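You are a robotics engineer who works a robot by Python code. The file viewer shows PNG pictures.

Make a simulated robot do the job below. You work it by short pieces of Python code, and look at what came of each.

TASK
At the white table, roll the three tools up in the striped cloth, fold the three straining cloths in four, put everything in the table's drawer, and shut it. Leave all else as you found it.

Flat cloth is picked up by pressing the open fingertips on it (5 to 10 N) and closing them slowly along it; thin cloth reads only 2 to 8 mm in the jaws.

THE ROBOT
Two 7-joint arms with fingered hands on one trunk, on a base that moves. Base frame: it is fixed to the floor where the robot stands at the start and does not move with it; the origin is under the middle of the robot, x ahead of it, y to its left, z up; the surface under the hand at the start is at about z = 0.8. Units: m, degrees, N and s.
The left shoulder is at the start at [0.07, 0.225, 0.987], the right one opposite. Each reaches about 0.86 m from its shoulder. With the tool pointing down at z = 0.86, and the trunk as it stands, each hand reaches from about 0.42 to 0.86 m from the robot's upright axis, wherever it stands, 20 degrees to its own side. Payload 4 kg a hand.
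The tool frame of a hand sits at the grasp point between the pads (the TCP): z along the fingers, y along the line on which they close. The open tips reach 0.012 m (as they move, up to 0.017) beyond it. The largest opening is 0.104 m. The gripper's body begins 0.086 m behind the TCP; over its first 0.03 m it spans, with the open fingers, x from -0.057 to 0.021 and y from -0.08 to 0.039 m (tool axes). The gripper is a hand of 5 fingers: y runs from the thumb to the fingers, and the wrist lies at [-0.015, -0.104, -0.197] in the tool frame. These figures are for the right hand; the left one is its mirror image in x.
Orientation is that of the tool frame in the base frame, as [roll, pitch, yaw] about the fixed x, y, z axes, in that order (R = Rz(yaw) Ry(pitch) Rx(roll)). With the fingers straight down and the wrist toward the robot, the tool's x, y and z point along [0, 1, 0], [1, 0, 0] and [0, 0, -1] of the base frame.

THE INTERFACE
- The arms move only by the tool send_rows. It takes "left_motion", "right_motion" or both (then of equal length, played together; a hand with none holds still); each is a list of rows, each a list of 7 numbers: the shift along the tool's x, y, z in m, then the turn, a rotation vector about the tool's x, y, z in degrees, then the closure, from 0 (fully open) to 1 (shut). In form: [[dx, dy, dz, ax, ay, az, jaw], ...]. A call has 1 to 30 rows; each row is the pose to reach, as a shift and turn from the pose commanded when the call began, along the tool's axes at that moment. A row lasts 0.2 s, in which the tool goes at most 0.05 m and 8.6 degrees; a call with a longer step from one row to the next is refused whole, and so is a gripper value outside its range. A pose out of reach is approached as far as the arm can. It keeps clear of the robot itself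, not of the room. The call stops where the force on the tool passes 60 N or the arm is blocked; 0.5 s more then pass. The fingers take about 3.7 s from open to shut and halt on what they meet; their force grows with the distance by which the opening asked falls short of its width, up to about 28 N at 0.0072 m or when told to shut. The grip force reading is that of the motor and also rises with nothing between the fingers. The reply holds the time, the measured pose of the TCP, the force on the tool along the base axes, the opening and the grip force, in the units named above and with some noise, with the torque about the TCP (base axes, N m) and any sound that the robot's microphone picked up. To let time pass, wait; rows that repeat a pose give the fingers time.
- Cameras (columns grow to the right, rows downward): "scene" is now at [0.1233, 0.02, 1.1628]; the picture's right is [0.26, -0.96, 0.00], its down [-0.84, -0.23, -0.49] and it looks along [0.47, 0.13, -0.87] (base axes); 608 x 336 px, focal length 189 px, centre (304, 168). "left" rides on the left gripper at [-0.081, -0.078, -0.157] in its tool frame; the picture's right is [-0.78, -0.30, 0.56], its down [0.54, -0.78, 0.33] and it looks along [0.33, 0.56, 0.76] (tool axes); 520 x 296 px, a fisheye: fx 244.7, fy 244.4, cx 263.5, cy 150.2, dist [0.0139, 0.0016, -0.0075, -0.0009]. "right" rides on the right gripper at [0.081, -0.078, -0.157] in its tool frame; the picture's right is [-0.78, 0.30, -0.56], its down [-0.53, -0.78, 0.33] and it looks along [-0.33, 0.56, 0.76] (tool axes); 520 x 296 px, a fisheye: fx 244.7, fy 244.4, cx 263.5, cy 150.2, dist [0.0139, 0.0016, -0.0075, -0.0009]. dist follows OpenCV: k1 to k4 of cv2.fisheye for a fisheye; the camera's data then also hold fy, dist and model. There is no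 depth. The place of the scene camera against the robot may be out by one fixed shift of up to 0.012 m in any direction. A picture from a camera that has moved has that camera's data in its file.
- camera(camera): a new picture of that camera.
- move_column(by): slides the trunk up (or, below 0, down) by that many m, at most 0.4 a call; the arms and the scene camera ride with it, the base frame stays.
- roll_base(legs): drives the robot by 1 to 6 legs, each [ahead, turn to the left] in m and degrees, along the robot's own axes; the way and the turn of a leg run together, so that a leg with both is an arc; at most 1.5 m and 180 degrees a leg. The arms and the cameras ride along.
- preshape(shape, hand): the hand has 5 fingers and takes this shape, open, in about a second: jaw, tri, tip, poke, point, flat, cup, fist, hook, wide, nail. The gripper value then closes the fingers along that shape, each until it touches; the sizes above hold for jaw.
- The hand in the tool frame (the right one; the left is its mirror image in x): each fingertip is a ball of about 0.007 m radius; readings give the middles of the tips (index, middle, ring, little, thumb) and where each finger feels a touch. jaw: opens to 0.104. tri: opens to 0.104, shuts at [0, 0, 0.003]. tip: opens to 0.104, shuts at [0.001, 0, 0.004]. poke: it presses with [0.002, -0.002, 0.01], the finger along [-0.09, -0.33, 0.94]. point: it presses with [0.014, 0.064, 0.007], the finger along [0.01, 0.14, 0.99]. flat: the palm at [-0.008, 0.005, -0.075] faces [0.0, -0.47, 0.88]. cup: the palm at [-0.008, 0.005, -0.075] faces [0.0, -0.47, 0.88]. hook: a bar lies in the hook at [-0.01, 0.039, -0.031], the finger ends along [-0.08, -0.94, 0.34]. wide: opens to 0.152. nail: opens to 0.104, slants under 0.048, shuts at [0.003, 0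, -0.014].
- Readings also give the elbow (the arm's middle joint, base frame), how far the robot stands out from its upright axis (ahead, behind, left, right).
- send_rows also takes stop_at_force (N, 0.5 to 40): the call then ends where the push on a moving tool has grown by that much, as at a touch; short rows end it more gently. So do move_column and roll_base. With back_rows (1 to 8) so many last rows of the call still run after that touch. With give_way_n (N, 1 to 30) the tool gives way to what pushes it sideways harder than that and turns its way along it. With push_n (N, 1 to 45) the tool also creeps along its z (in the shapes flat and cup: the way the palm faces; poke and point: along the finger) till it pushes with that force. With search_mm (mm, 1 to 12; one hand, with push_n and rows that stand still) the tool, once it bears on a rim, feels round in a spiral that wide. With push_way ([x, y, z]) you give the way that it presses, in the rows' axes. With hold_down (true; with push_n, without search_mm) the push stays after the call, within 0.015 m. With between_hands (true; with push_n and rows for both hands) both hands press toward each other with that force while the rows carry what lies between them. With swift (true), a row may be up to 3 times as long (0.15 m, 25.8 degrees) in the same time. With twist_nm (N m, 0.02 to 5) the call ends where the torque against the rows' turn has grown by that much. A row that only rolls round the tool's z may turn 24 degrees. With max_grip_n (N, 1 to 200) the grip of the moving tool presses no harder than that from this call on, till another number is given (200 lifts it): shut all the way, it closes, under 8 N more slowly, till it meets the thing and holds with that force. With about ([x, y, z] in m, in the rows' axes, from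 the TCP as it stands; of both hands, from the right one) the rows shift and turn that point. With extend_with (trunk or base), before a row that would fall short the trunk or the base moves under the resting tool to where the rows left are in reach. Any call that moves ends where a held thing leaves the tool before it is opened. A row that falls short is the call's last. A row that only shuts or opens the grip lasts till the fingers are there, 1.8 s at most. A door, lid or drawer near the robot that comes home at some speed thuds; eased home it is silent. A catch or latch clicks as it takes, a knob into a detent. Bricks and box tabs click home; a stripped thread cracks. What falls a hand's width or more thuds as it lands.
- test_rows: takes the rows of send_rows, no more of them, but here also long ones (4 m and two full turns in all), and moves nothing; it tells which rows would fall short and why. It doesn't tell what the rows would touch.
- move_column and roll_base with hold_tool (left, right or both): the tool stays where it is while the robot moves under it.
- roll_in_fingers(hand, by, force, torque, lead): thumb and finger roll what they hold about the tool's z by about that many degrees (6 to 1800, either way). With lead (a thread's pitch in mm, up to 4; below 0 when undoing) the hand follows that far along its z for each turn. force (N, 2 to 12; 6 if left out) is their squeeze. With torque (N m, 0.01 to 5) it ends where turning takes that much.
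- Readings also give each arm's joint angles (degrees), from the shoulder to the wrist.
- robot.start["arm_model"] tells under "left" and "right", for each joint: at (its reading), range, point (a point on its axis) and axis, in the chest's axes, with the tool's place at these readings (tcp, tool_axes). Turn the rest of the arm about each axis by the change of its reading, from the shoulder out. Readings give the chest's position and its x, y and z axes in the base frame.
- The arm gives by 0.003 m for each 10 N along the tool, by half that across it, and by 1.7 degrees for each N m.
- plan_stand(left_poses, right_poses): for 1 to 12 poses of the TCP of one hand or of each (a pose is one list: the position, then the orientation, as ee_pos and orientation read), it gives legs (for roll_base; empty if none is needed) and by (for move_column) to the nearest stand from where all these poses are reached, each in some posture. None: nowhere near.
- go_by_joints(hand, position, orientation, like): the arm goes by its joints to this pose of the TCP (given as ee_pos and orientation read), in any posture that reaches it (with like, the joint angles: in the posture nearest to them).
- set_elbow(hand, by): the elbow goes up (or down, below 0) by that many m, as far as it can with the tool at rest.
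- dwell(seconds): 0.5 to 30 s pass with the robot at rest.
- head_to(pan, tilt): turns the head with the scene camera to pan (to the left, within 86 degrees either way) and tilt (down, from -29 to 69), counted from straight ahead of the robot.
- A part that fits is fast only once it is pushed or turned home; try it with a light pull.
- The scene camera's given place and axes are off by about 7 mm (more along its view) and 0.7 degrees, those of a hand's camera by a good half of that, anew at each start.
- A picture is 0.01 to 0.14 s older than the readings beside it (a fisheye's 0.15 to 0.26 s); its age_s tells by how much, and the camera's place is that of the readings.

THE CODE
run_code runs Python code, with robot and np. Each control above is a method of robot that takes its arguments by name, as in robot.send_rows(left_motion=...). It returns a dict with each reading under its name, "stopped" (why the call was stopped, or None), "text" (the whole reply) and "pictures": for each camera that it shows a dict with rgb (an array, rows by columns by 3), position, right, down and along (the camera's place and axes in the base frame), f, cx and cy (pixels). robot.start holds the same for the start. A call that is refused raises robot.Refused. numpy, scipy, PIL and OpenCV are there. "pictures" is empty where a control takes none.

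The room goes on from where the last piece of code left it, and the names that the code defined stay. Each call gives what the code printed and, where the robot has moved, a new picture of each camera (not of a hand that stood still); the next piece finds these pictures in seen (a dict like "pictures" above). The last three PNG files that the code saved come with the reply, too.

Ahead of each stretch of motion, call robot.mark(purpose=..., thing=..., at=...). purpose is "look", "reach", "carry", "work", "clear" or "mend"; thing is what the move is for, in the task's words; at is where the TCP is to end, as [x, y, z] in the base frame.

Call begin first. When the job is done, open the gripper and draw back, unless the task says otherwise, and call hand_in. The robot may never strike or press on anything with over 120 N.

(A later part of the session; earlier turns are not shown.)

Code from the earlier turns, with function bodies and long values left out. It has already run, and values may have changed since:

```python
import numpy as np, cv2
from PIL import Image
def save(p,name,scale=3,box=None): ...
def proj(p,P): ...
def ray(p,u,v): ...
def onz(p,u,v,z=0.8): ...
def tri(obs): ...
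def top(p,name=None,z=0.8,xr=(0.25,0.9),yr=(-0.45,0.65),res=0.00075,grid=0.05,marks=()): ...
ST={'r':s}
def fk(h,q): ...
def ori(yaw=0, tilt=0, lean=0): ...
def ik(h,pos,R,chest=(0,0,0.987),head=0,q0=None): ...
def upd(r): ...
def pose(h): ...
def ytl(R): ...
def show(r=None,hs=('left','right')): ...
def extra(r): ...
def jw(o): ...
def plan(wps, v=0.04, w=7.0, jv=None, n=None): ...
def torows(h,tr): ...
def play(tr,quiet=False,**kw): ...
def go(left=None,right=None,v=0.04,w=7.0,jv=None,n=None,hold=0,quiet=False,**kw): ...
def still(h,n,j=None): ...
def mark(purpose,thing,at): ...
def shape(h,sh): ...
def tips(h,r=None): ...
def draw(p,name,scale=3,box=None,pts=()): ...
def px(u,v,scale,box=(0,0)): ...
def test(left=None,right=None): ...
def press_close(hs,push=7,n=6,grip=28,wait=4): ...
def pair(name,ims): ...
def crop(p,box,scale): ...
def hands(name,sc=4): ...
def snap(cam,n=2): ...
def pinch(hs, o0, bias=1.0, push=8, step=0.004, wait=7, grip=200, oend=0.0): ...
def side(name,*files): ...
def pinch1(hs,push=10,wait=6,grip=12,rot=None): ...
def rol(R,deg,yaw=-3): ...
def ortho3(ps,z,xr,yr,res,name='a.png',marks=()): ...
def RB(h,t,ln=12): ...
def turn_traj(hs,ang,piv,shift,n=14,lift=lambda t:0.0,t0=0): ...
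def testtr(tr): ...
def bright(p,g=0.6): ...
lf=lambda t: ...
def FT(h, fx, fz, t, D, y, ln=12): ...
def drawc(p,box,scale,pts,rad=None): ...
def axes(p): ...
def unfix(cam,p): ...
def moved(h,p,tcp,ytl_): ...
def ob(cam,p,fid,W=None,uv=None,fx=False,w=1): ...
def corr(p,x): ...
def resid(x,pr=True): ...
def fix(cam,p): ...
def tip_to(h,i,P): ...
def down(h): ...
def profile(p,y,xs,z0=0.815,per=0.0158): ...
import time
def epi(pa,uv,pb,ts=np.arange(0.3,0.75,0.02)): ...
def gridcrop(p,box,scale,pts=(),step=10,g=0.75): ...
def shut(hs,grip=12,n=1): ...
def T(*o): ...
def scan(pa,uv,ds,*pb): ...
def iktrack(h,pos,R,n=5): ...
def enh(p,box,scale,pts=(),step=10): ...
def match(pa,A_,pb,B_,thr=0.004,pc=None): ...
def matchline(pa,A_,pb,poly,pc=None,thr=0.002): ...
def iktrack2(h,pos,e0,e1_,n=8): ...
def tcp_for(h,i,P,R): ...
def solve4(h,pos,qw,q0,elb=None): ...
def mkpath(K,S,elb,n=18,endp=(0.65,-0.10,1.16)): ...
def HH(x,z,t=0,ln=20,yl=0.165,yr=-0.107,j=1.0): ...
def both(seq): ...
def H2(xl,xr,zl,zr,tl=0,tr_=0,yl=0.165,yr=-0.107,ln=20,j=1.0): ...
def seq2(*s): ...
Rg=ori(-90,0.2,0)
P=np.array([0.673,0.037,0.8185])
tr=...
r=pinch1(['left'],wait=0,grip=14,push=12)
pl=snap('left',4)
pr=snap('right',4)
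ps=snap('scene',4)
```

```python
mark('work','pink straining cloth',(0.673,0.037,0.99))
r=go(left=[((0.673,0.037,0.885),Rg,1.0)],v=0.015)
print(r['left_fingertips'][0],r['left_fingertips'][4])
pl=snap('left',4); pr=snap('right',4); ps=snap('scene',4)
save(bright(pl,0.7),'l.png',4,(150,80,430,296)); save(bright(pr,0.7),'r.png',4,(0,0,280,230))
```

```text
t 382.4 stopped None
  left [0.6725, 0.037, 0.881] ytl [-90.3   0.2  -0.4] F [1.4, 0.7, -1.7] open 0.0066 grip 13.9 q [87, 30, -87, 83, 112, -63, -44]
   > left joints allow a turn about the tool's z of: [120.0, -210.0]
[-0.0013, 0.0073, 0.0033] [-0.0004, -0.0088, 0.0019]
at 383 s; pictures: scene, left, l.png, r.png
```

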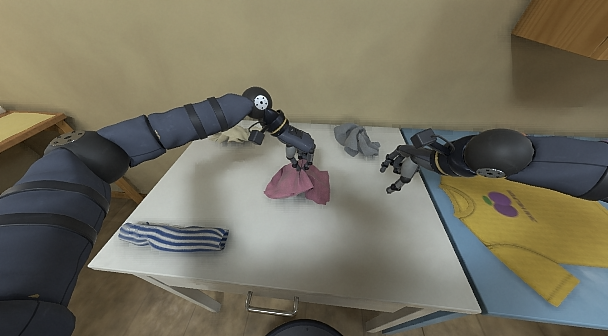

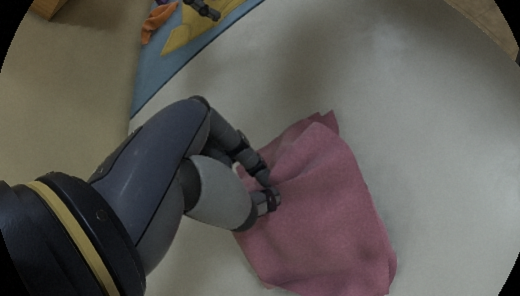

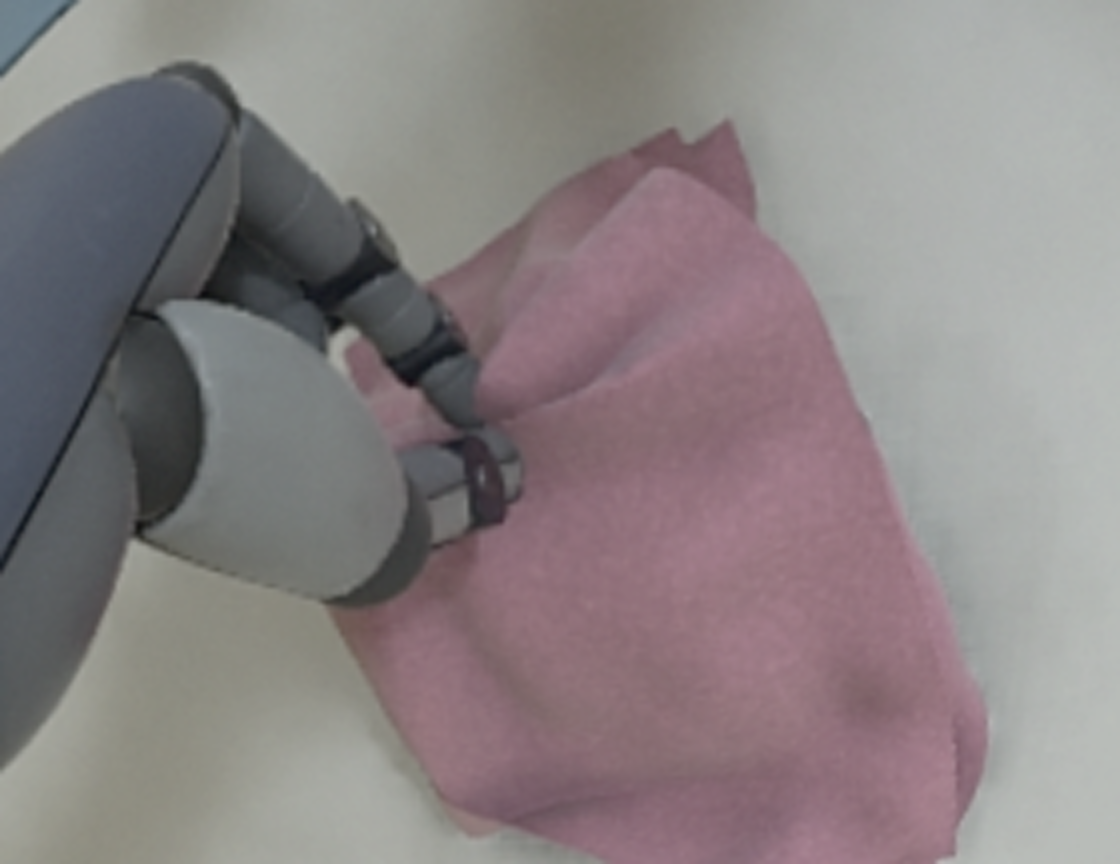

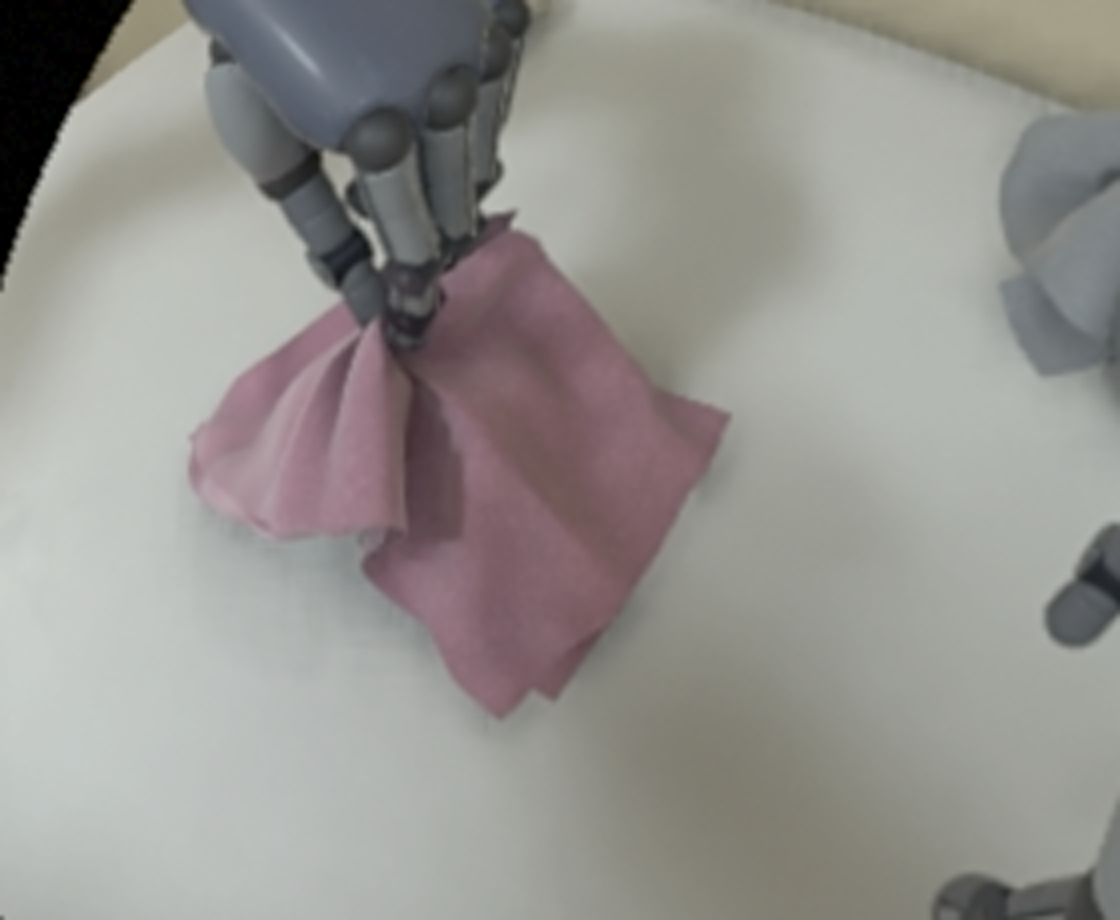

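```python
r=go(left=[((0.673,0.045,0.985),Rg,1.0)],v=0.02)
time.sleep(1)
print(r['left_fingertips'][0],r['left_fingertips'][4])
pl=snap('left',4); pr=snap('right',4); ps=snap('scene',4)
save(bright(pl,0.7),'l.png',4,(150,80,430,296)); save(bright(pr,0.7),'r.png',4,(0,0,280,230)); save(bright(ps,0.7),'s.png',8,(250,100,350,210))
```

```text
t 384.4 stopped None
  left [0.6729, 0.045, 0.9847] ytl [-89.8   0.2   0.2] F [2.6, 0.2, -2.2] open 0.0066 grip 13.6 q [96, 30, -83, 82, 117, -72, -40]
   > left joints allow a turn about the tool's z of: [70.0, -220.0]
[-0.0013, 0.0073, 0.0033] [0.0, -0.0077, 0.0023]
at 385 s; pictures: scene, left, l.png, r.png, s.png
```

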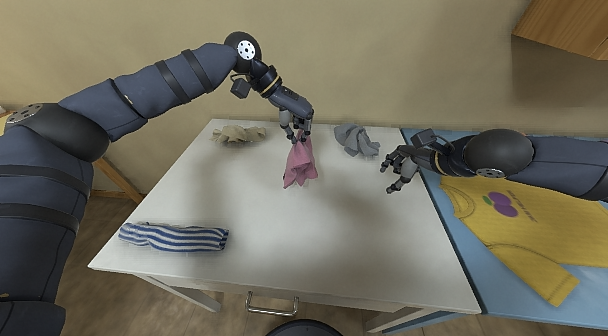

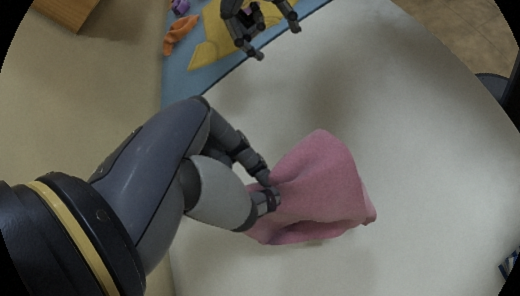

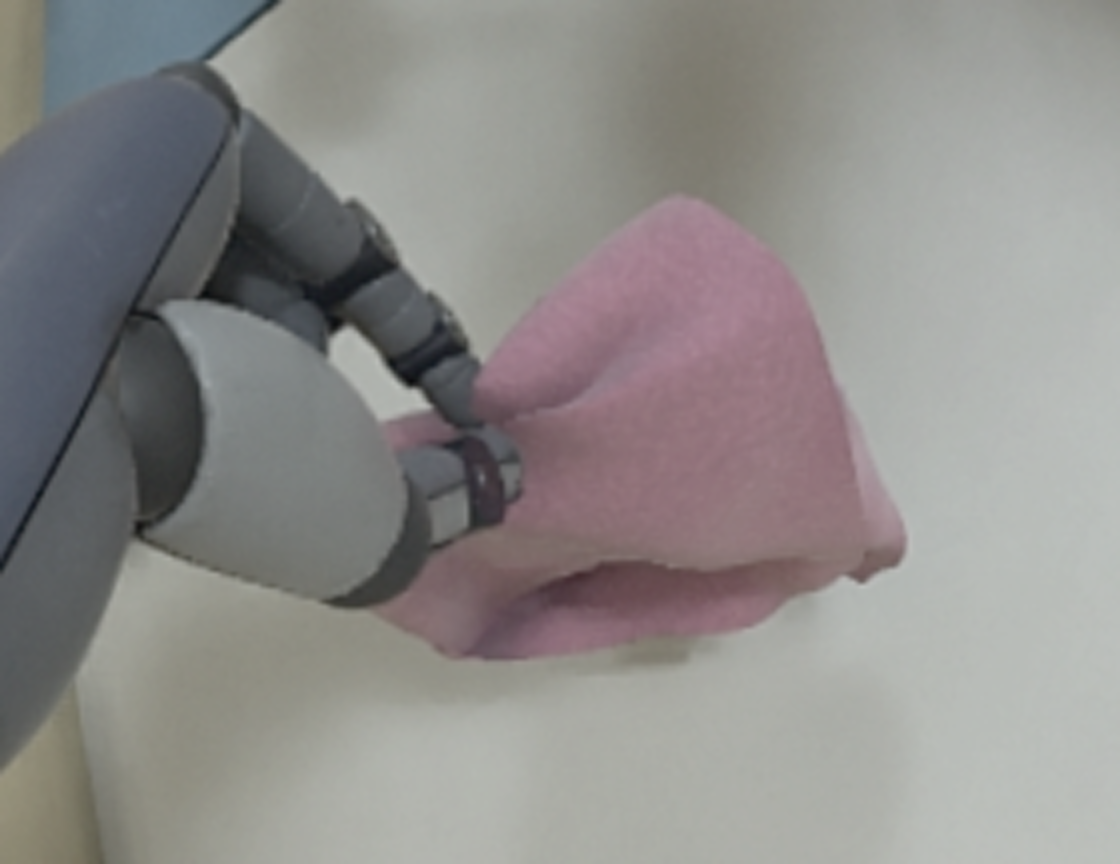

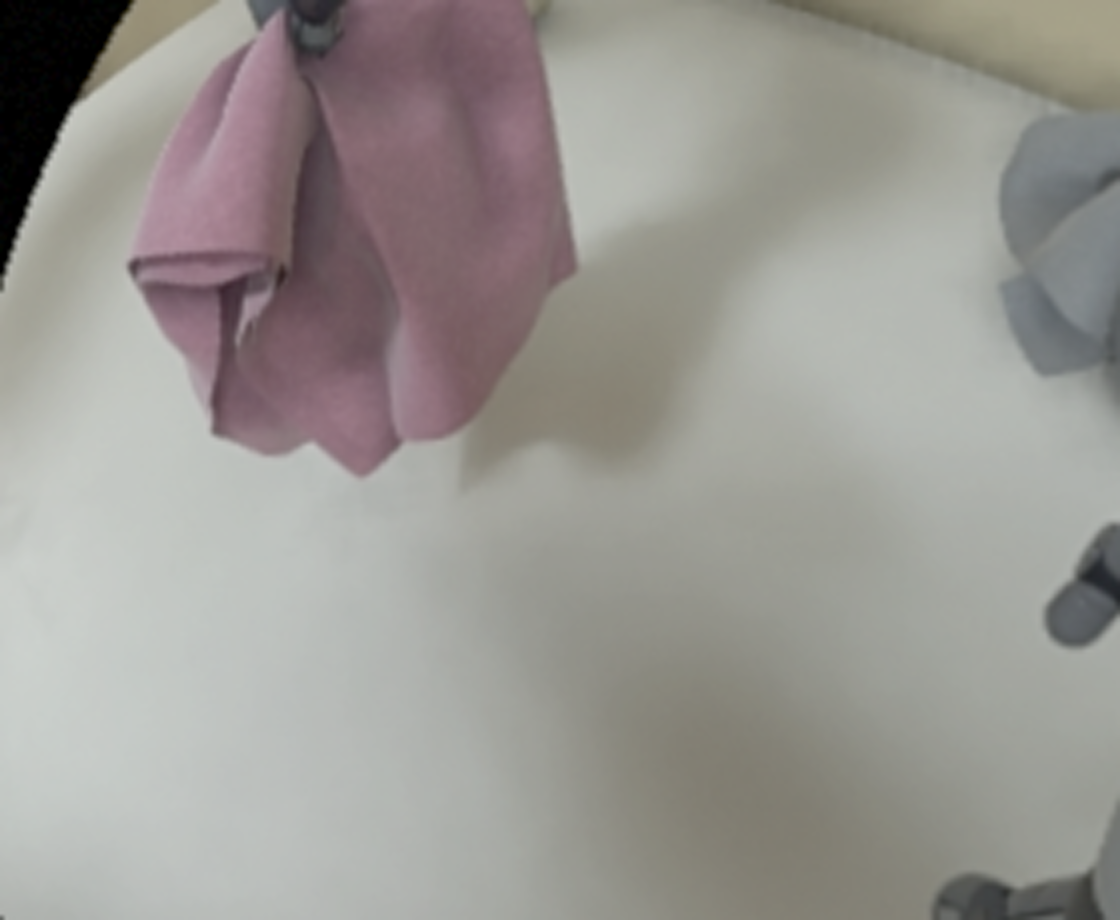

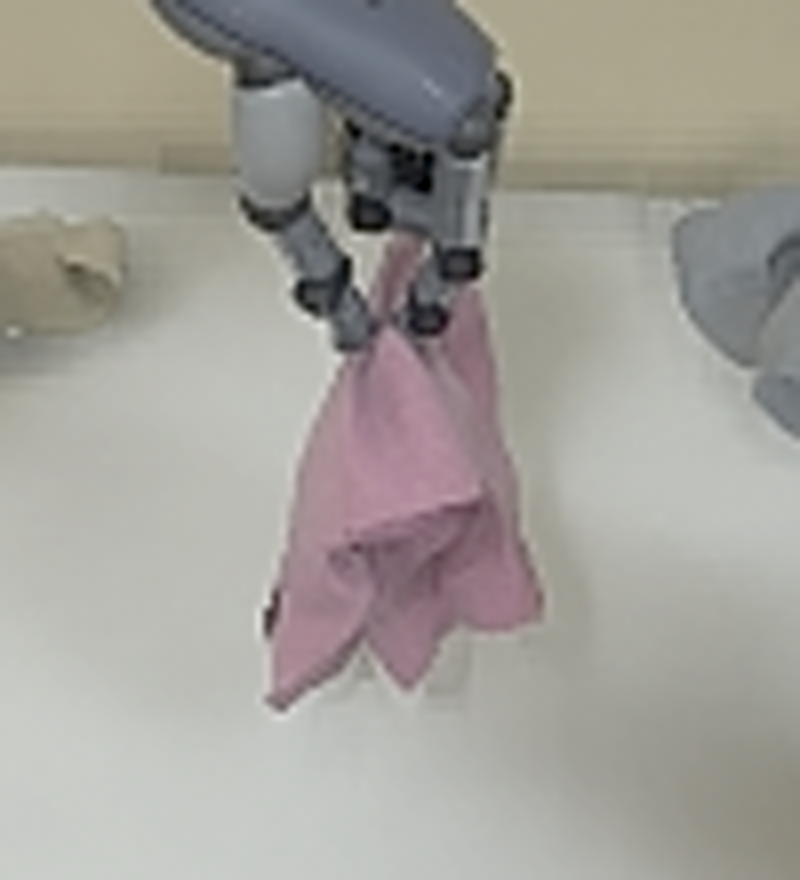

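```python
W=[((0.60,0.24,0.975),ori(-90,-5,0),1.0),((0.585,0.30,0.935),ori(-90,-15,0),1.0),((0.60,0.37,0.87),ori(-90,-32,0),1.0),((0.62,0.44,0.828),ori(-90,-45,0),1.0)]
tr=plan({'left':W},v=0.025,w=6); testtr(tr)
mark('work','pink straining cloth',W[-1][0])
r=play(tr)
pl=snap('left',4); ps=snap('scene',6)
save(bright(pl,0.7),'l.png',4,(150,40,450,296)); save(bright(ps,0.7),'s.png',10,(140,150,260,230))
```

```text
left hand would fall short: row 21, 22 (row 21: joint 5, 6 at its end (1 is at the shoulder); short by 0.005 m and 1.0 degrees; the last pose is in reach with the trunk moved by -0.1 m; with extend_with the robot looks for a place from which the rows are in reach)
t 389.8 stopped None
  left [0.6178, 0.4309, 0.8335] ytl [-90.  -43.1   0.1] F [0.3, -0.7, 0.8] open 0.0066 grip 14.0 q [65, 53, -79, 24, 162, -115, -115]
   > left hand out of reach, approached as far as the arm can: row 21 (row 21: joint 5, 6 at its end (1 is at the shoulder); short by 0.005 m and 1.0 degrees)
   > left joints allow a turn about the tool's z of: [0.0, -250.0]
at 390 s; pictures: scene, left, l.png, s.png
```

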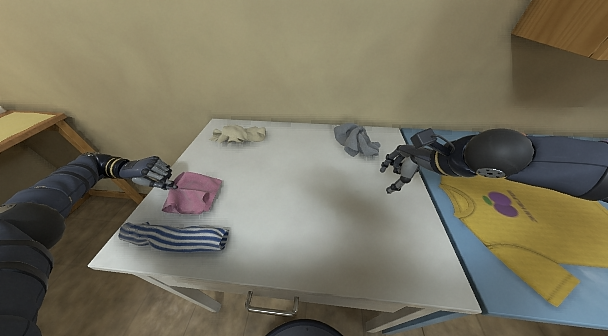

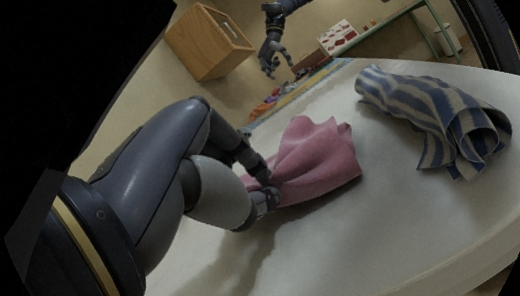

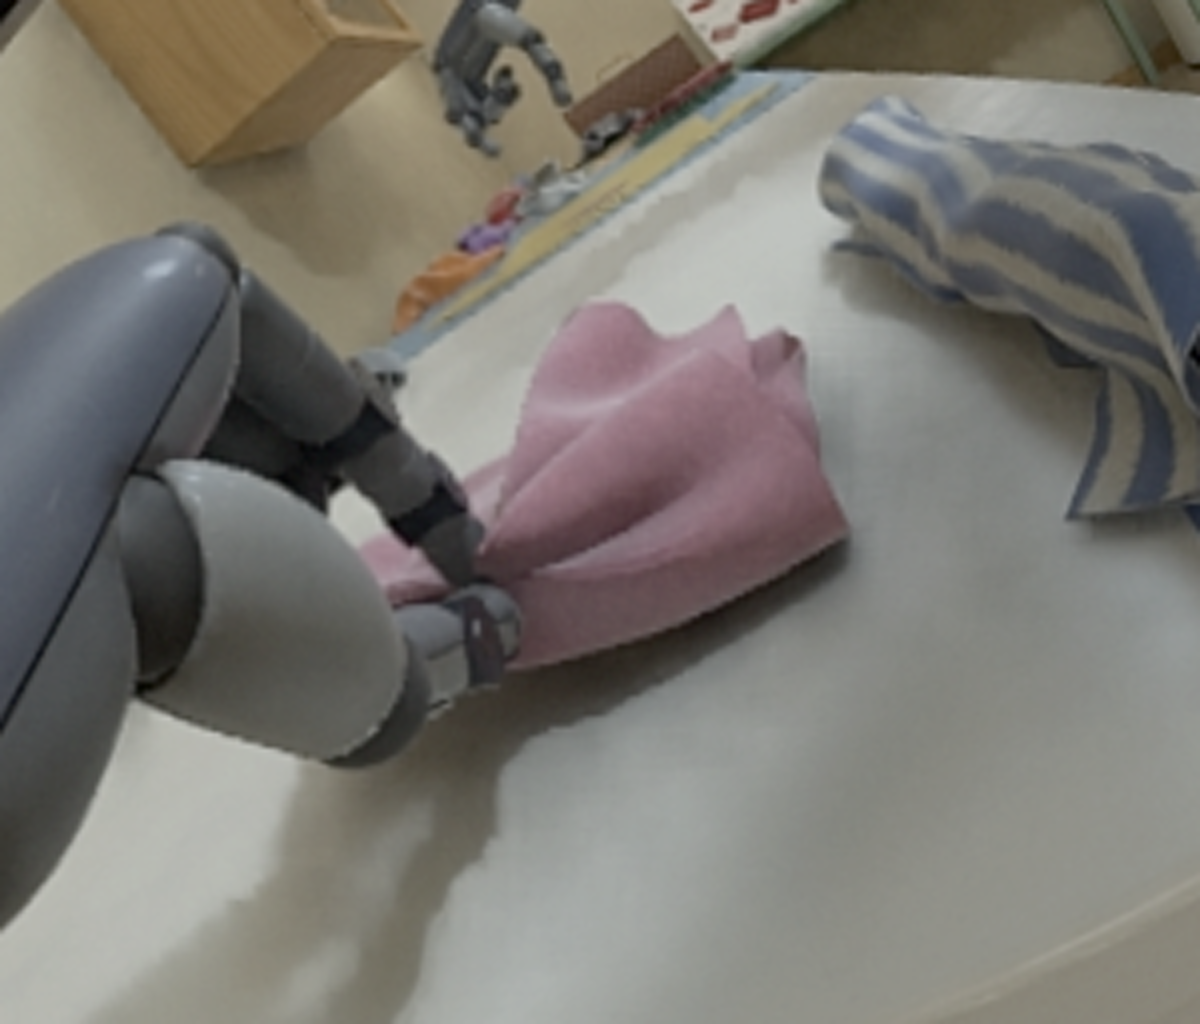

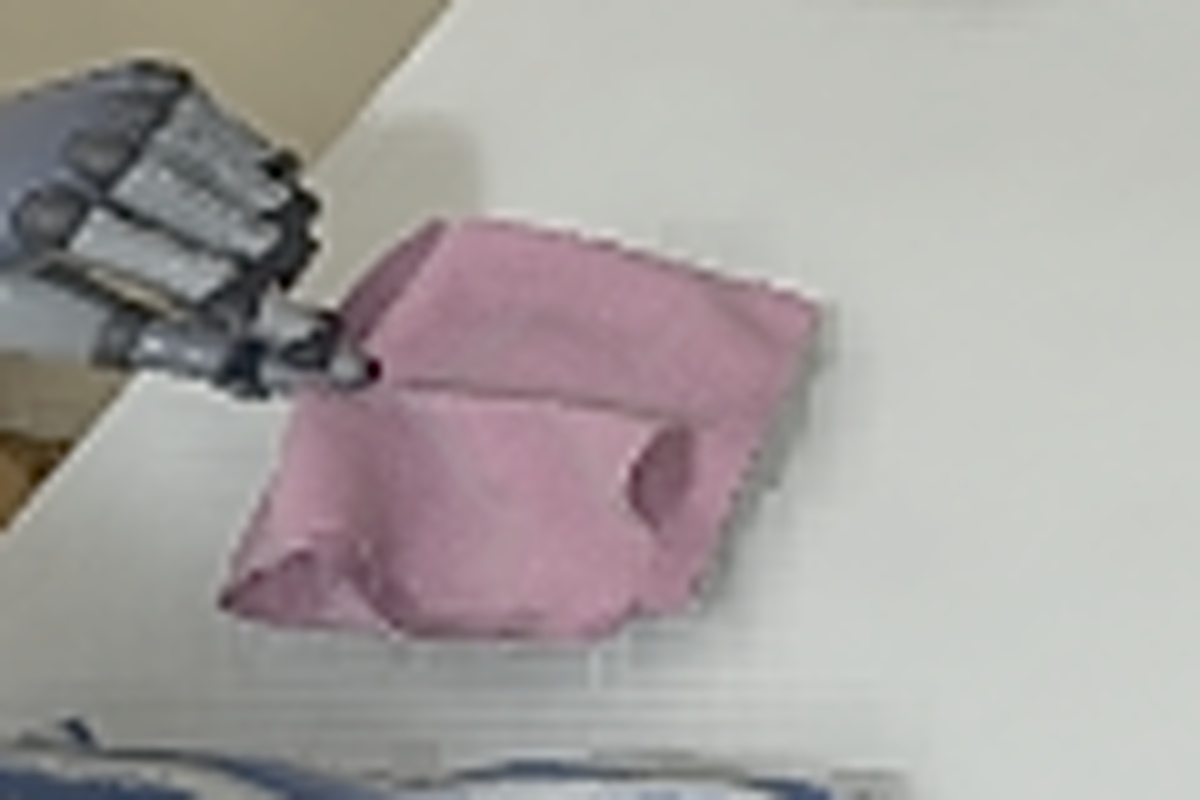

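```python
r=go(left=[((0.618,0.436,0.82),ori(-90,-35,0),1.0)],v=0.01,w=4)
mark('clear','pink straining cloth',(0.62,0.47,0.92))
r=upd(robot.send_rows(left_motion=still('left',1,jw(0.022))))
r=go(left=[((0.618,0.455,0.832),ori(-90,-33,0),jw(0.036)),((0.62,0.475,0.87),ori(-86,-22,0),jw(0.045)),((0.63,0.46,0.93),ori(-75,-5,0),jw(0.055))],v=0.02,w=6,jv=0.055)
time.sleep(1)
pl=snap('left',6); ps=snap('scene',8)
save(bright(pl,0.7),'l.png',4,(200,40,500,296)); save(bright(ps,0.7),'s.png',10,(140,150,260,230))
ortho3([ps,pl],0.805,(0.50,0.76),(0.25,0.53),0.0005,'a.png')
```

```text
t 390.8 stopped None
  left [0.6182, 0.4358, 0.8205] ytl [-90.  -35.   -0.2] F [1.7, 2.5, 2.3] open 0.0066 grip 14.0 q [63, 56, -72, 32, 151, -108, -113]
   > left joints allow a turn about the tool's z of: [0.0, -260.0]
t 394.7 stopped None
  left [0.6297, 0.4601, 0.929] ytl [-74.9  -5.2   0.1] F [0.6, 2.8, -0.7] open 0.0545 grip 0.0 q [81, 72, -72, 68, 125, -89, -78]
   > left joints allow a turn about the tool's z of: [90.0, -250.0]
at 395 s; pictures: scene, left, l.png, s.png, a.png
```

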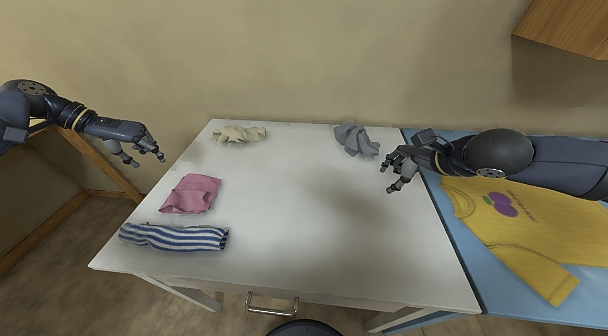

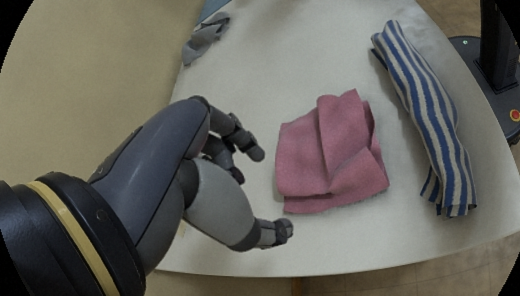

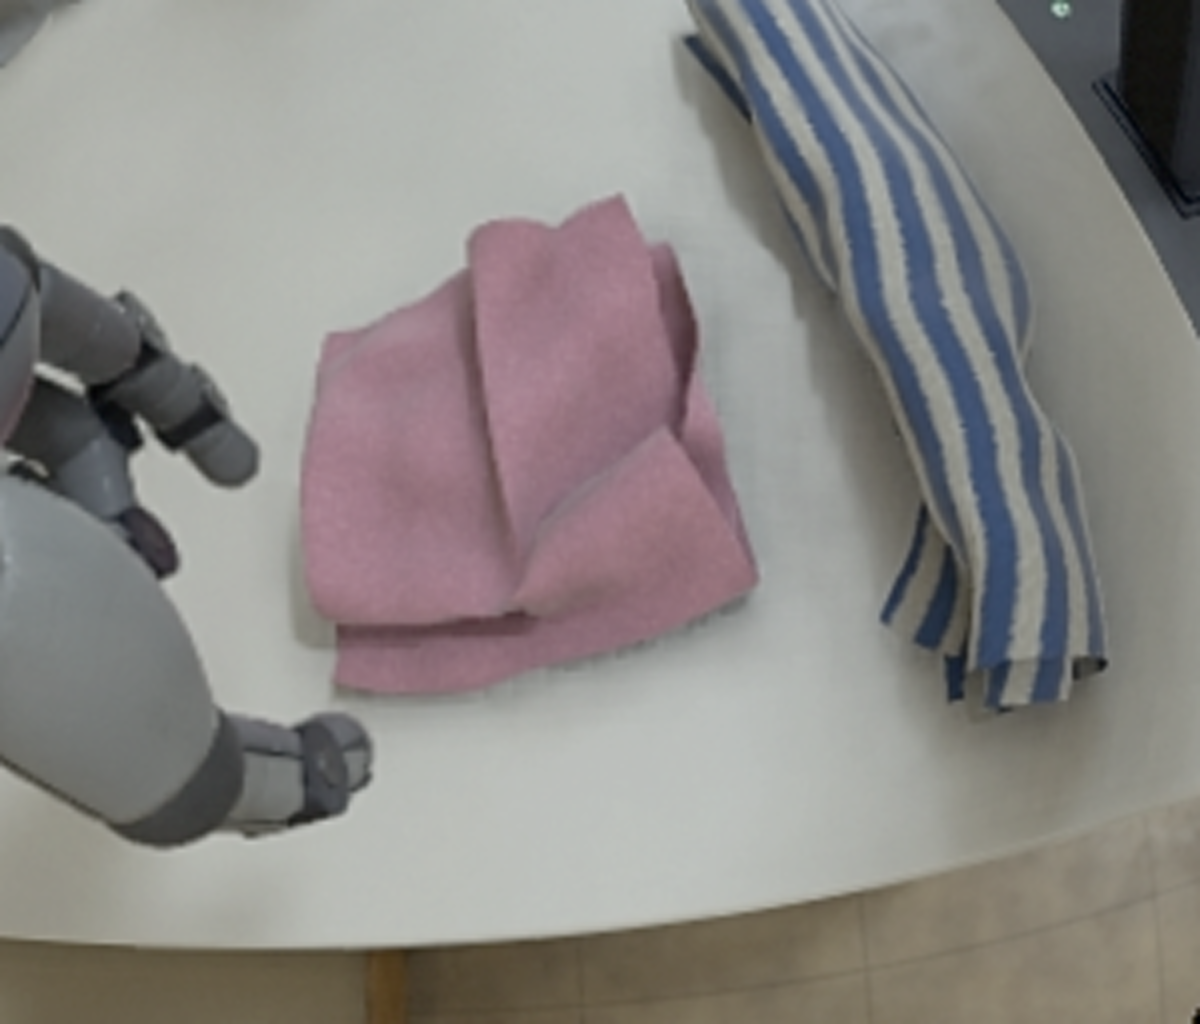

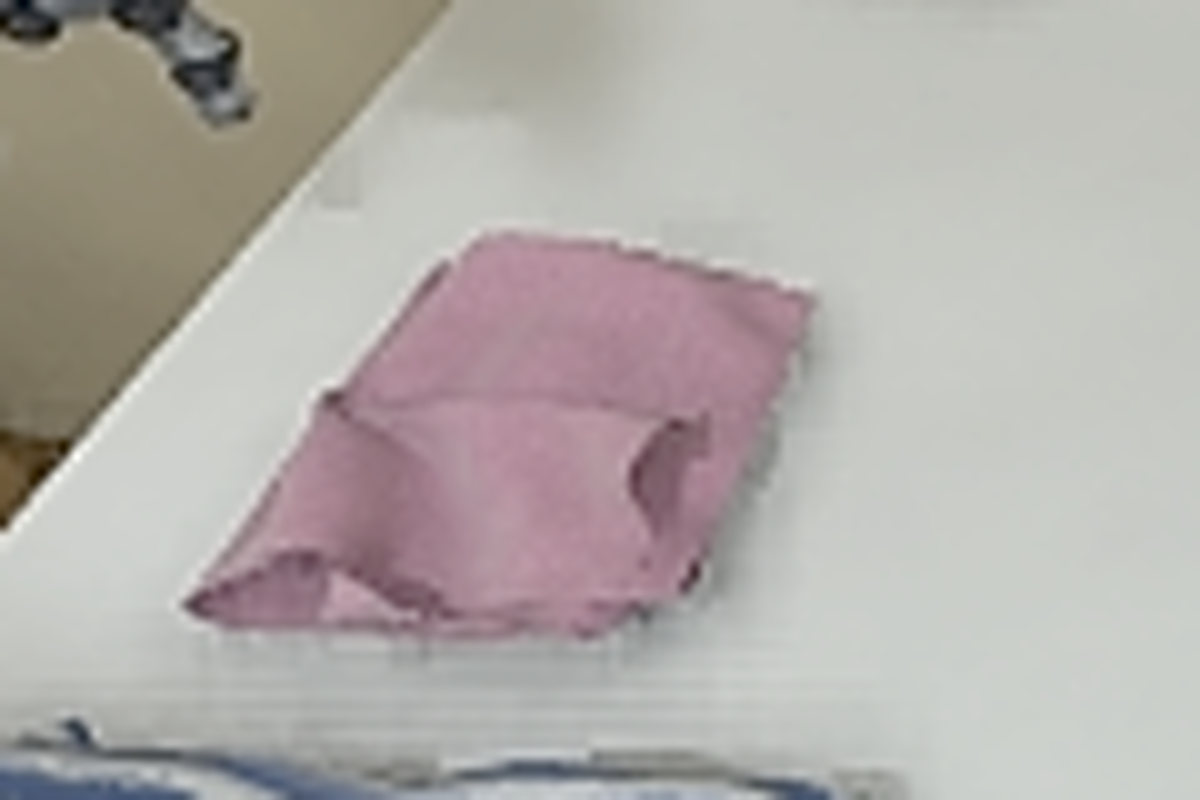

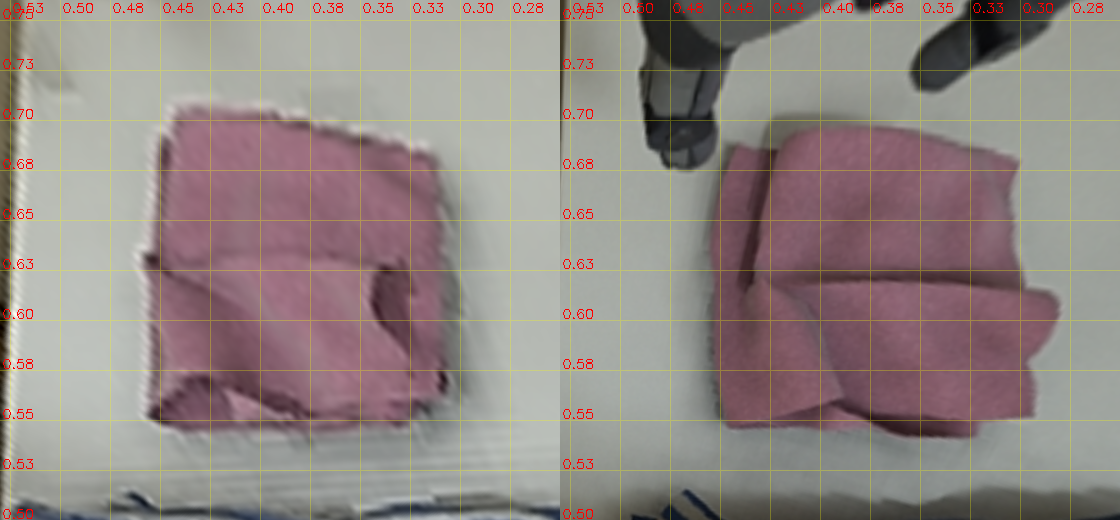

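```python
G=np.array([0.62,0.445,0.81])
match(pl,[(355.5,88.5),(339,96),(320,95.5),(317,101),(281,123),(367,101),(389.5,185),(367,147),(329,192),(283.5,211),(280,193)],ps,[(203,210),(199,213),(208,208),(210,191.7),(203,197),(205,203),(221.5,180),(158.5,210.5),(170,205),(173,190),(188,173.5),(184.5,176.3)],thr=0.003)
pl=snap('left',10); ps=snap('scene',10)
pair('a.png',[enh(ps,(150,165,230,222),14)[:790],enh(pl,(265,80,400,220),790/140)[:790]])
```

```text
(355.5, 88.5)
     (203, 210) [0.549, 0.31, 0.822] 0.0006 d 0.153 
(339, 96)
     (205, 203) [0.573, 0.314, 0.824] 0.0017 d 0.14 
     (173, 190) [0.563, 0.371, 0.892] 0.0002 d 0.124 
(320, 95.5)
     (210, 191.7) [0.6, 0.307, 0.836] 0.0028 d 0.141 
(317, 101)
     (210, 191.7) [0.606, 0.311, 0.831] 0.0011 d 0.136 
(281, 123)
     (221.5, 180) [0.675, 0.306, 0.811] 0.0013 d 0.149 
     (188, 173.5) [0.634, 0.369, 0.884] 0.002 d 0.107 
(367, 101)
     (199, 213) [0.544, 0.326, 0.809] 0.0021 d 0.141 
(389.5, 185)
     (158.5, 210.5) [0.546, 0.448, 0.811] 0.0007 d 0.074 
(367, 147)
     (170, 205) [0.556, 0.406, 0.832] 0.0017 d 0.079 
(329, 192)
     (205, 203) [0.654, 0.395, 0.701] 0.0015 d 0.124 
     (173, 190) [0.616, 0.438, 0.82] 0.0007 d 0.012 
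(283.5, 211)
     (184.5, 176.3) [0.687, 0.443, 0.807] 0.0005 d 0.067 
(280, 193)
     (188, 173.5) [0.683, 0.423, 0.823] 0.0026 d 0.068
at 395 s; pictures: a.png
```

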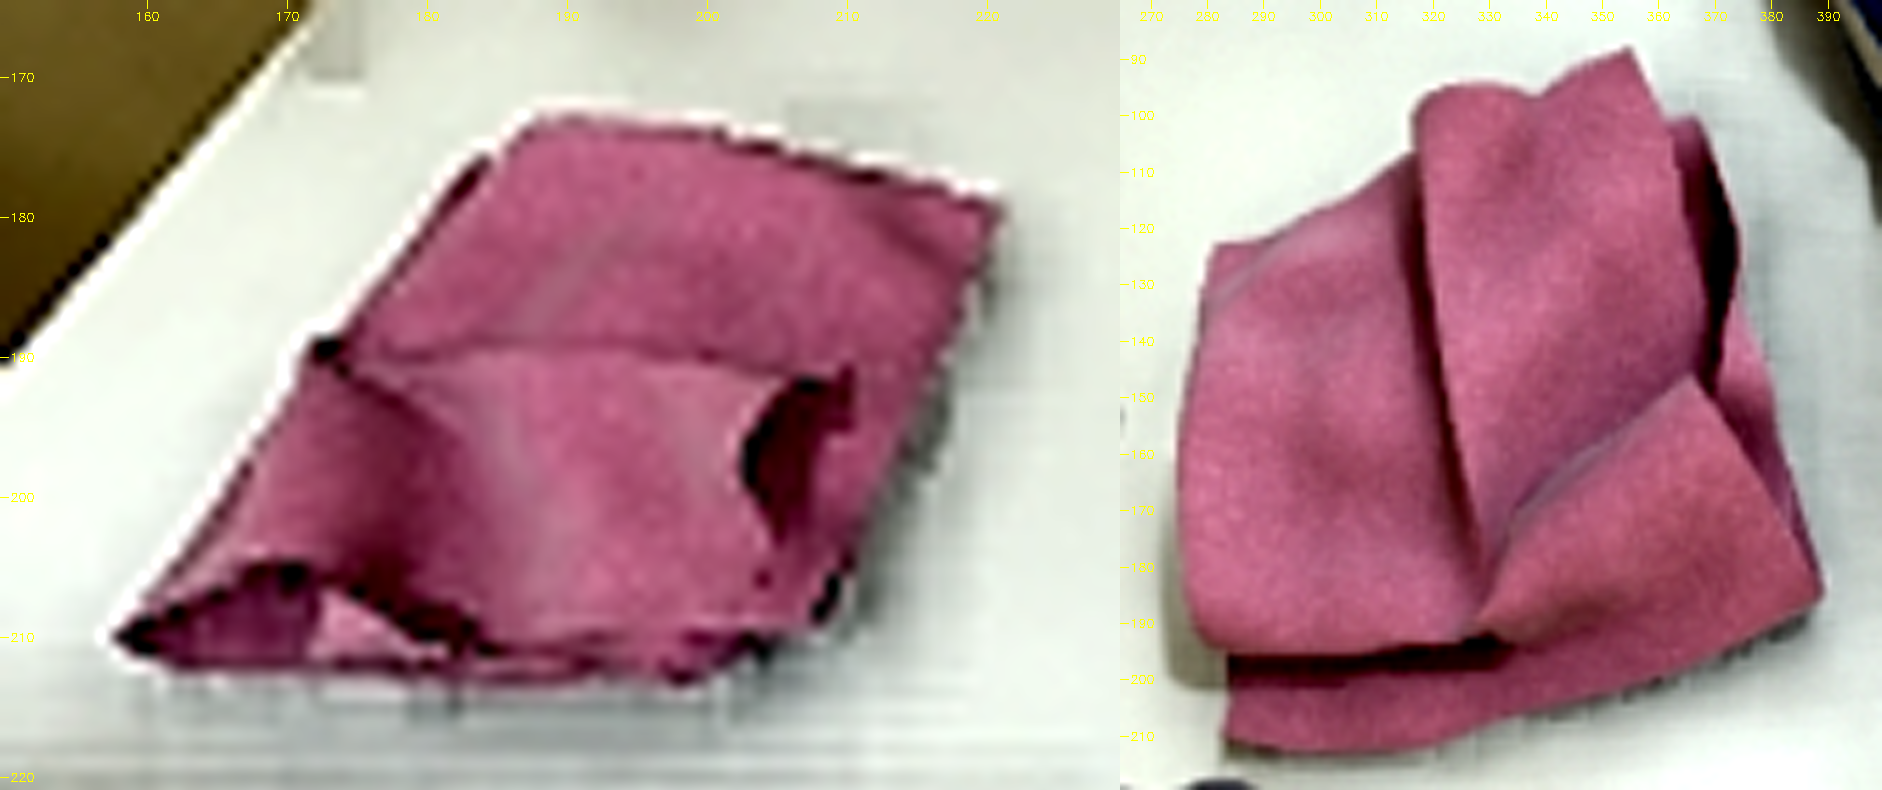

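```python
pr=snap('right',12); ps=snap('scene',12); pl=snap('left',12)
pair('a.png',[enh(ps,(328,115,388,165),14),enh(pr,(240,20,340,120),7)])
pair('b.png',[enh(ps,(205,115,275,155),14),enh(pl,(170,0,250,80),7)])
```

```text
at 395 s; pictures: a.png, b.png
```

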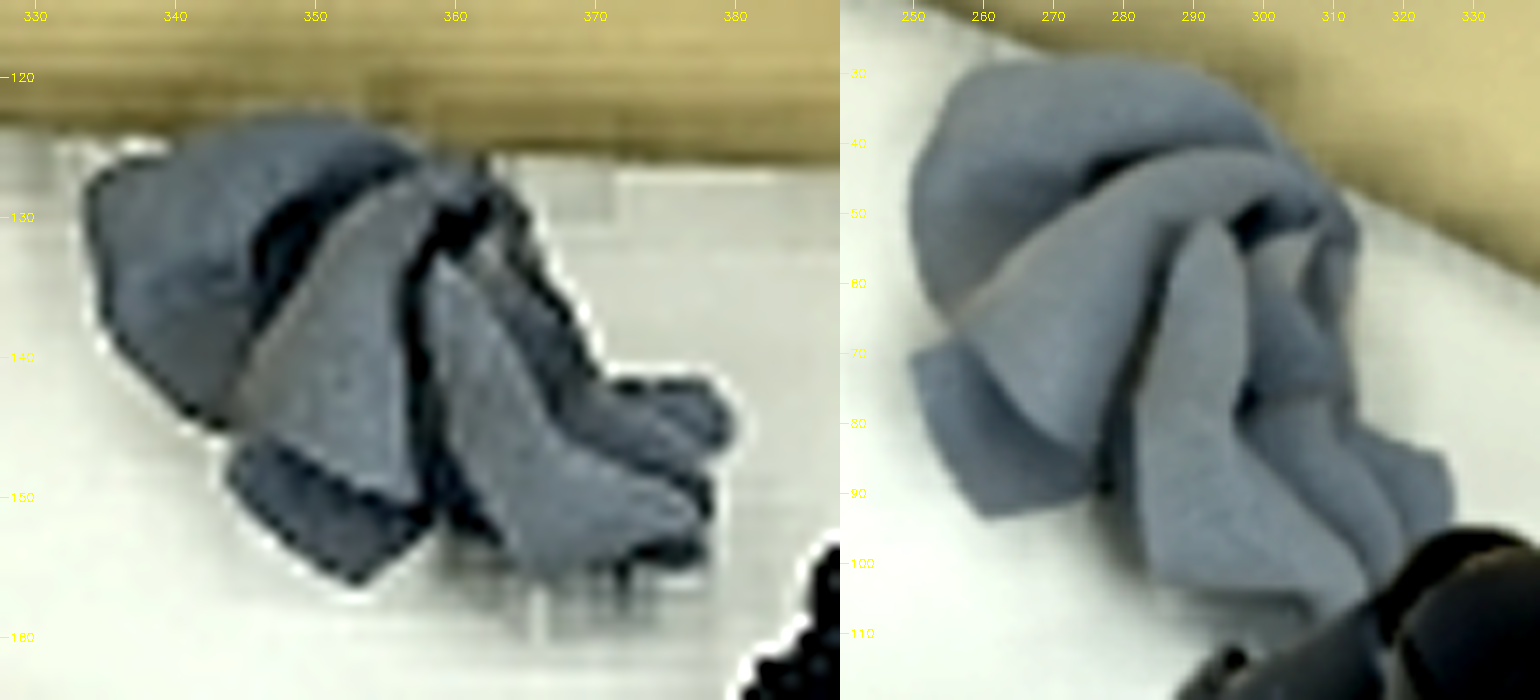

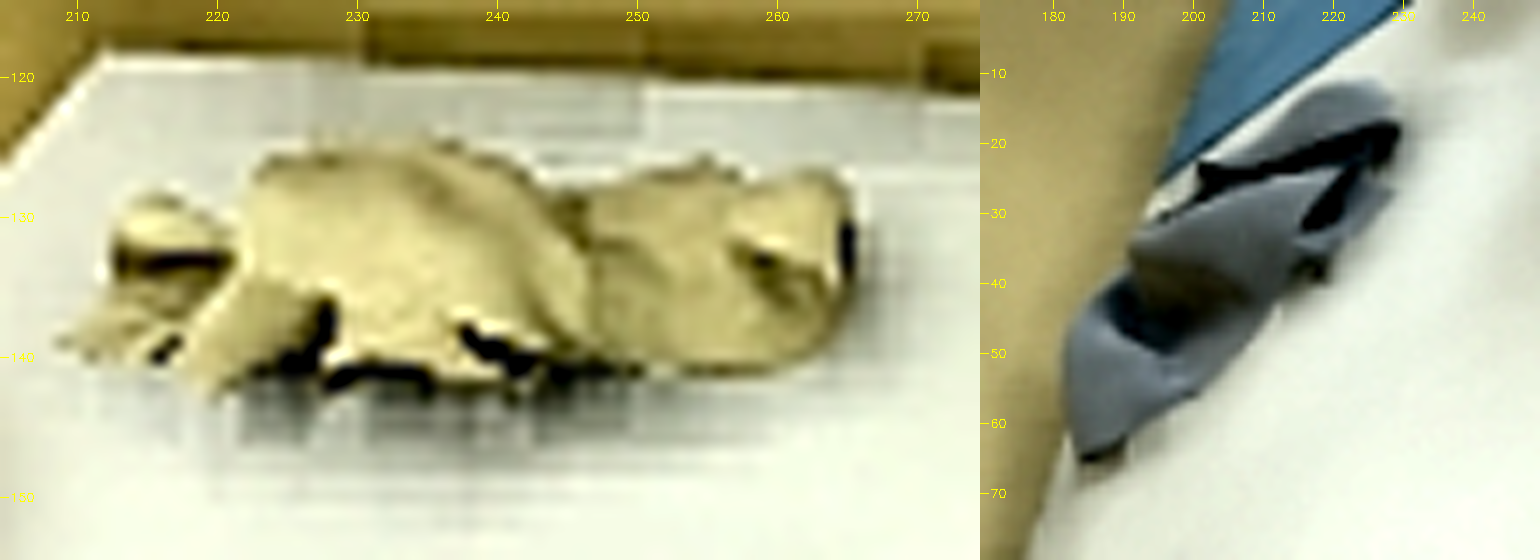

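```python
G=np.array([0.84,-0.145,0.8])
T((ps,353,156.3),(pr,261,93.5)); T((ps,343.5,148.5),(pr,249.5,70.5)); T((ps,358.5,151.5),(pr,275,90)); T((ps,344,144.5),(pr,255,66.5)); T((ps,357,150),(pr,274,85))
print(onz(ps,353,156.3,0.802),onz(pr,261,93.5,0.802))
q=np.array(ST['r']['right_joint angles'],float); ch=np.array(ST['r']['chest position']); print(ch)
body=np.array([[0,0,0.01],[0.081,-0.078,-0.157],[0.11,-0.09,-0.17],[-0.058,0.05,-0.06],[0,0.05,-0.05],[0,-0.06,-0.06],[-0.015,-0.104,-0.197]])
def jpath(h,q,qf,n=9):
    for s in np.linspace(0,1,n):
        p,Rm,pts=fk(h,q+(qf-q)*s); B=(body*([1,1,1] if h=='right' else [-1,1,1]))@Rm.T+p+ch
        print('   ',(p+ch).round(3),'low',B[:,2].min().round(3),'xmax',B[:,0].max().round(3),'elb',(pts[3]+ch).round(2))
qf,e1,e2,pts=ik('right',(0.79,-0.16,0.90),ori(0,0,10),chest=ch,q0=[95,40,-90,80,90,-55,50]); print(qf.round(),e1)
jpath('right',q,qf)
```

```text
[ 0.818 -0.153  0.812] [0.001 0.001] dist 0.026
[ 0.85  -0.118  0.822] [0. 0.] dist 0.036
[ 0.824 -0.171  0.829] [0.002 0.002] dist 0.042
[ 0.871 -0.122  0.822] [0.003 0.003] dist 0.044
[ 0.832 -0.167  0.83 ] [0.001 0.001] dist 0.037
[ 0.829 -0.156  0.802] [ 0.829 -0.152  0.802]
[0.12  0.    1.087]
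[ 95.  39. -97.  86.  70. -56.  58.] 0.0005991937289488749
    [ 0.609 -0.19   0.92 ] low 0.911 xmax 0.659 elb [ 0.33 -0.52  1.15]
    [ 0.609 -0.115  0.958] low 0.932 xmax 0.66 elb [ 0.34 -0.51  1.15]
    [ 0.643 -0.072  1.023] low 0.95 xmax 0.67 elb [ 0.36 -0.5   1.15]
    [ 0.704 -0.071  1.08 ] low 1.009 xmax 0.709 elb [ 0.38 -0.49  1.15]
    [ 0.774 -0.103  1.102] low 1.03 xmax 0.782 elb [ 0.4  -0.48  1.14]
    [ 0.828 -0.147  1.078] low 0.98 xmax 0.838 elb [ 0.41 -0.46  1.14]
    [ 0.849 -0.179  1.021] low 0.987 xmax 0.858 elb [ 0.43 -0.45  1.13]
    [ 0.834 -0.184  0.953] low 0.944 xmax 0.87 elb [ 0.44 -0.43  1.12]
    [ 0.79 -0.16  0.9 ] low 0.89 xmax 0.84 elb [ 0.46 -0.42  1.11]
at 395 s; pictures: none, as the robot has not moved
```

```python
Rg=ori(10,-25,15); P=(0.765,-0.165,0.865)
qf,e1,e2,pts=ik('right',P,Rg,chest=ch,q0=[90,45,-90,95,50,-50,70]); print(qf.round(),e1)
jpath('right',q,qf)
mark('reach','grey straining cloth',(0.82,-0.153,0.82))
r=upd(robot.go_by_joints(hand='right',position=list(P),orientation=list(Rg.as_euler('xyz',degrees=True)),like=list(map(float,qf))))
show(r,['right']); extra(r)
pr1=pr; pr=snap('right',10)
Image.fromarray(enh(pr,(150,10,370,200),5)).save('a.png')
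```

```text
[ 75.  54. -88. 104.  29. -31.  73.] 0.0008755538526568784
    [ 0.609 -0.19   0.92 ] low 0.911 xmax 0.659 elb [ 0.33 -0.52  1.15]
    [ 0.599 -0.126  0.939] low 0.917 xmax 0.649 elb [ 0.34 -0.52  1.14]
    [ 0.613 -0.085  0.976] low 0.912 xmax 0.644 elb [ 0.35 -0.51  1.13]
    [ 0.649 -0.073  1.01 ] low 0.945 xmax 0.675 elb [ 0.36 -0.51  1.12]
    [ 0.695 -0.086  1.023] low 0.97 xmax 0.702 elb [ 0.37 -0.5   1.1 ]
    [ 0.737 -0.111  1.007] low 0.92 xmax 0.747 elb [ 0.38 -0.5   1.09]
    [ 0.764 -0.137  0.969] low 0.91 xmax 0.773 elb [ 0.38 -0.49  1.07]
    [ 0.773 -0.156  0.918] low 0.911 xmax 0.789 elb [ 0.39 -0.49  1.05]
    [ 0.765 -0.165  0.865] low 0.856 xmax 0.804 elb [ 0.39 -0.48  1.03]
t 398.7 stopped None
  right [0.7648, -0.1649, 0.865] ytl [  9.5 -24.8  15.3] F [0.7, -0.2, -0.5] open 0.0541 grip 0.2 q [72, 54, -83, 104, 31, -33, 70]
at 399 s; pictures: scene, right, a.png
```

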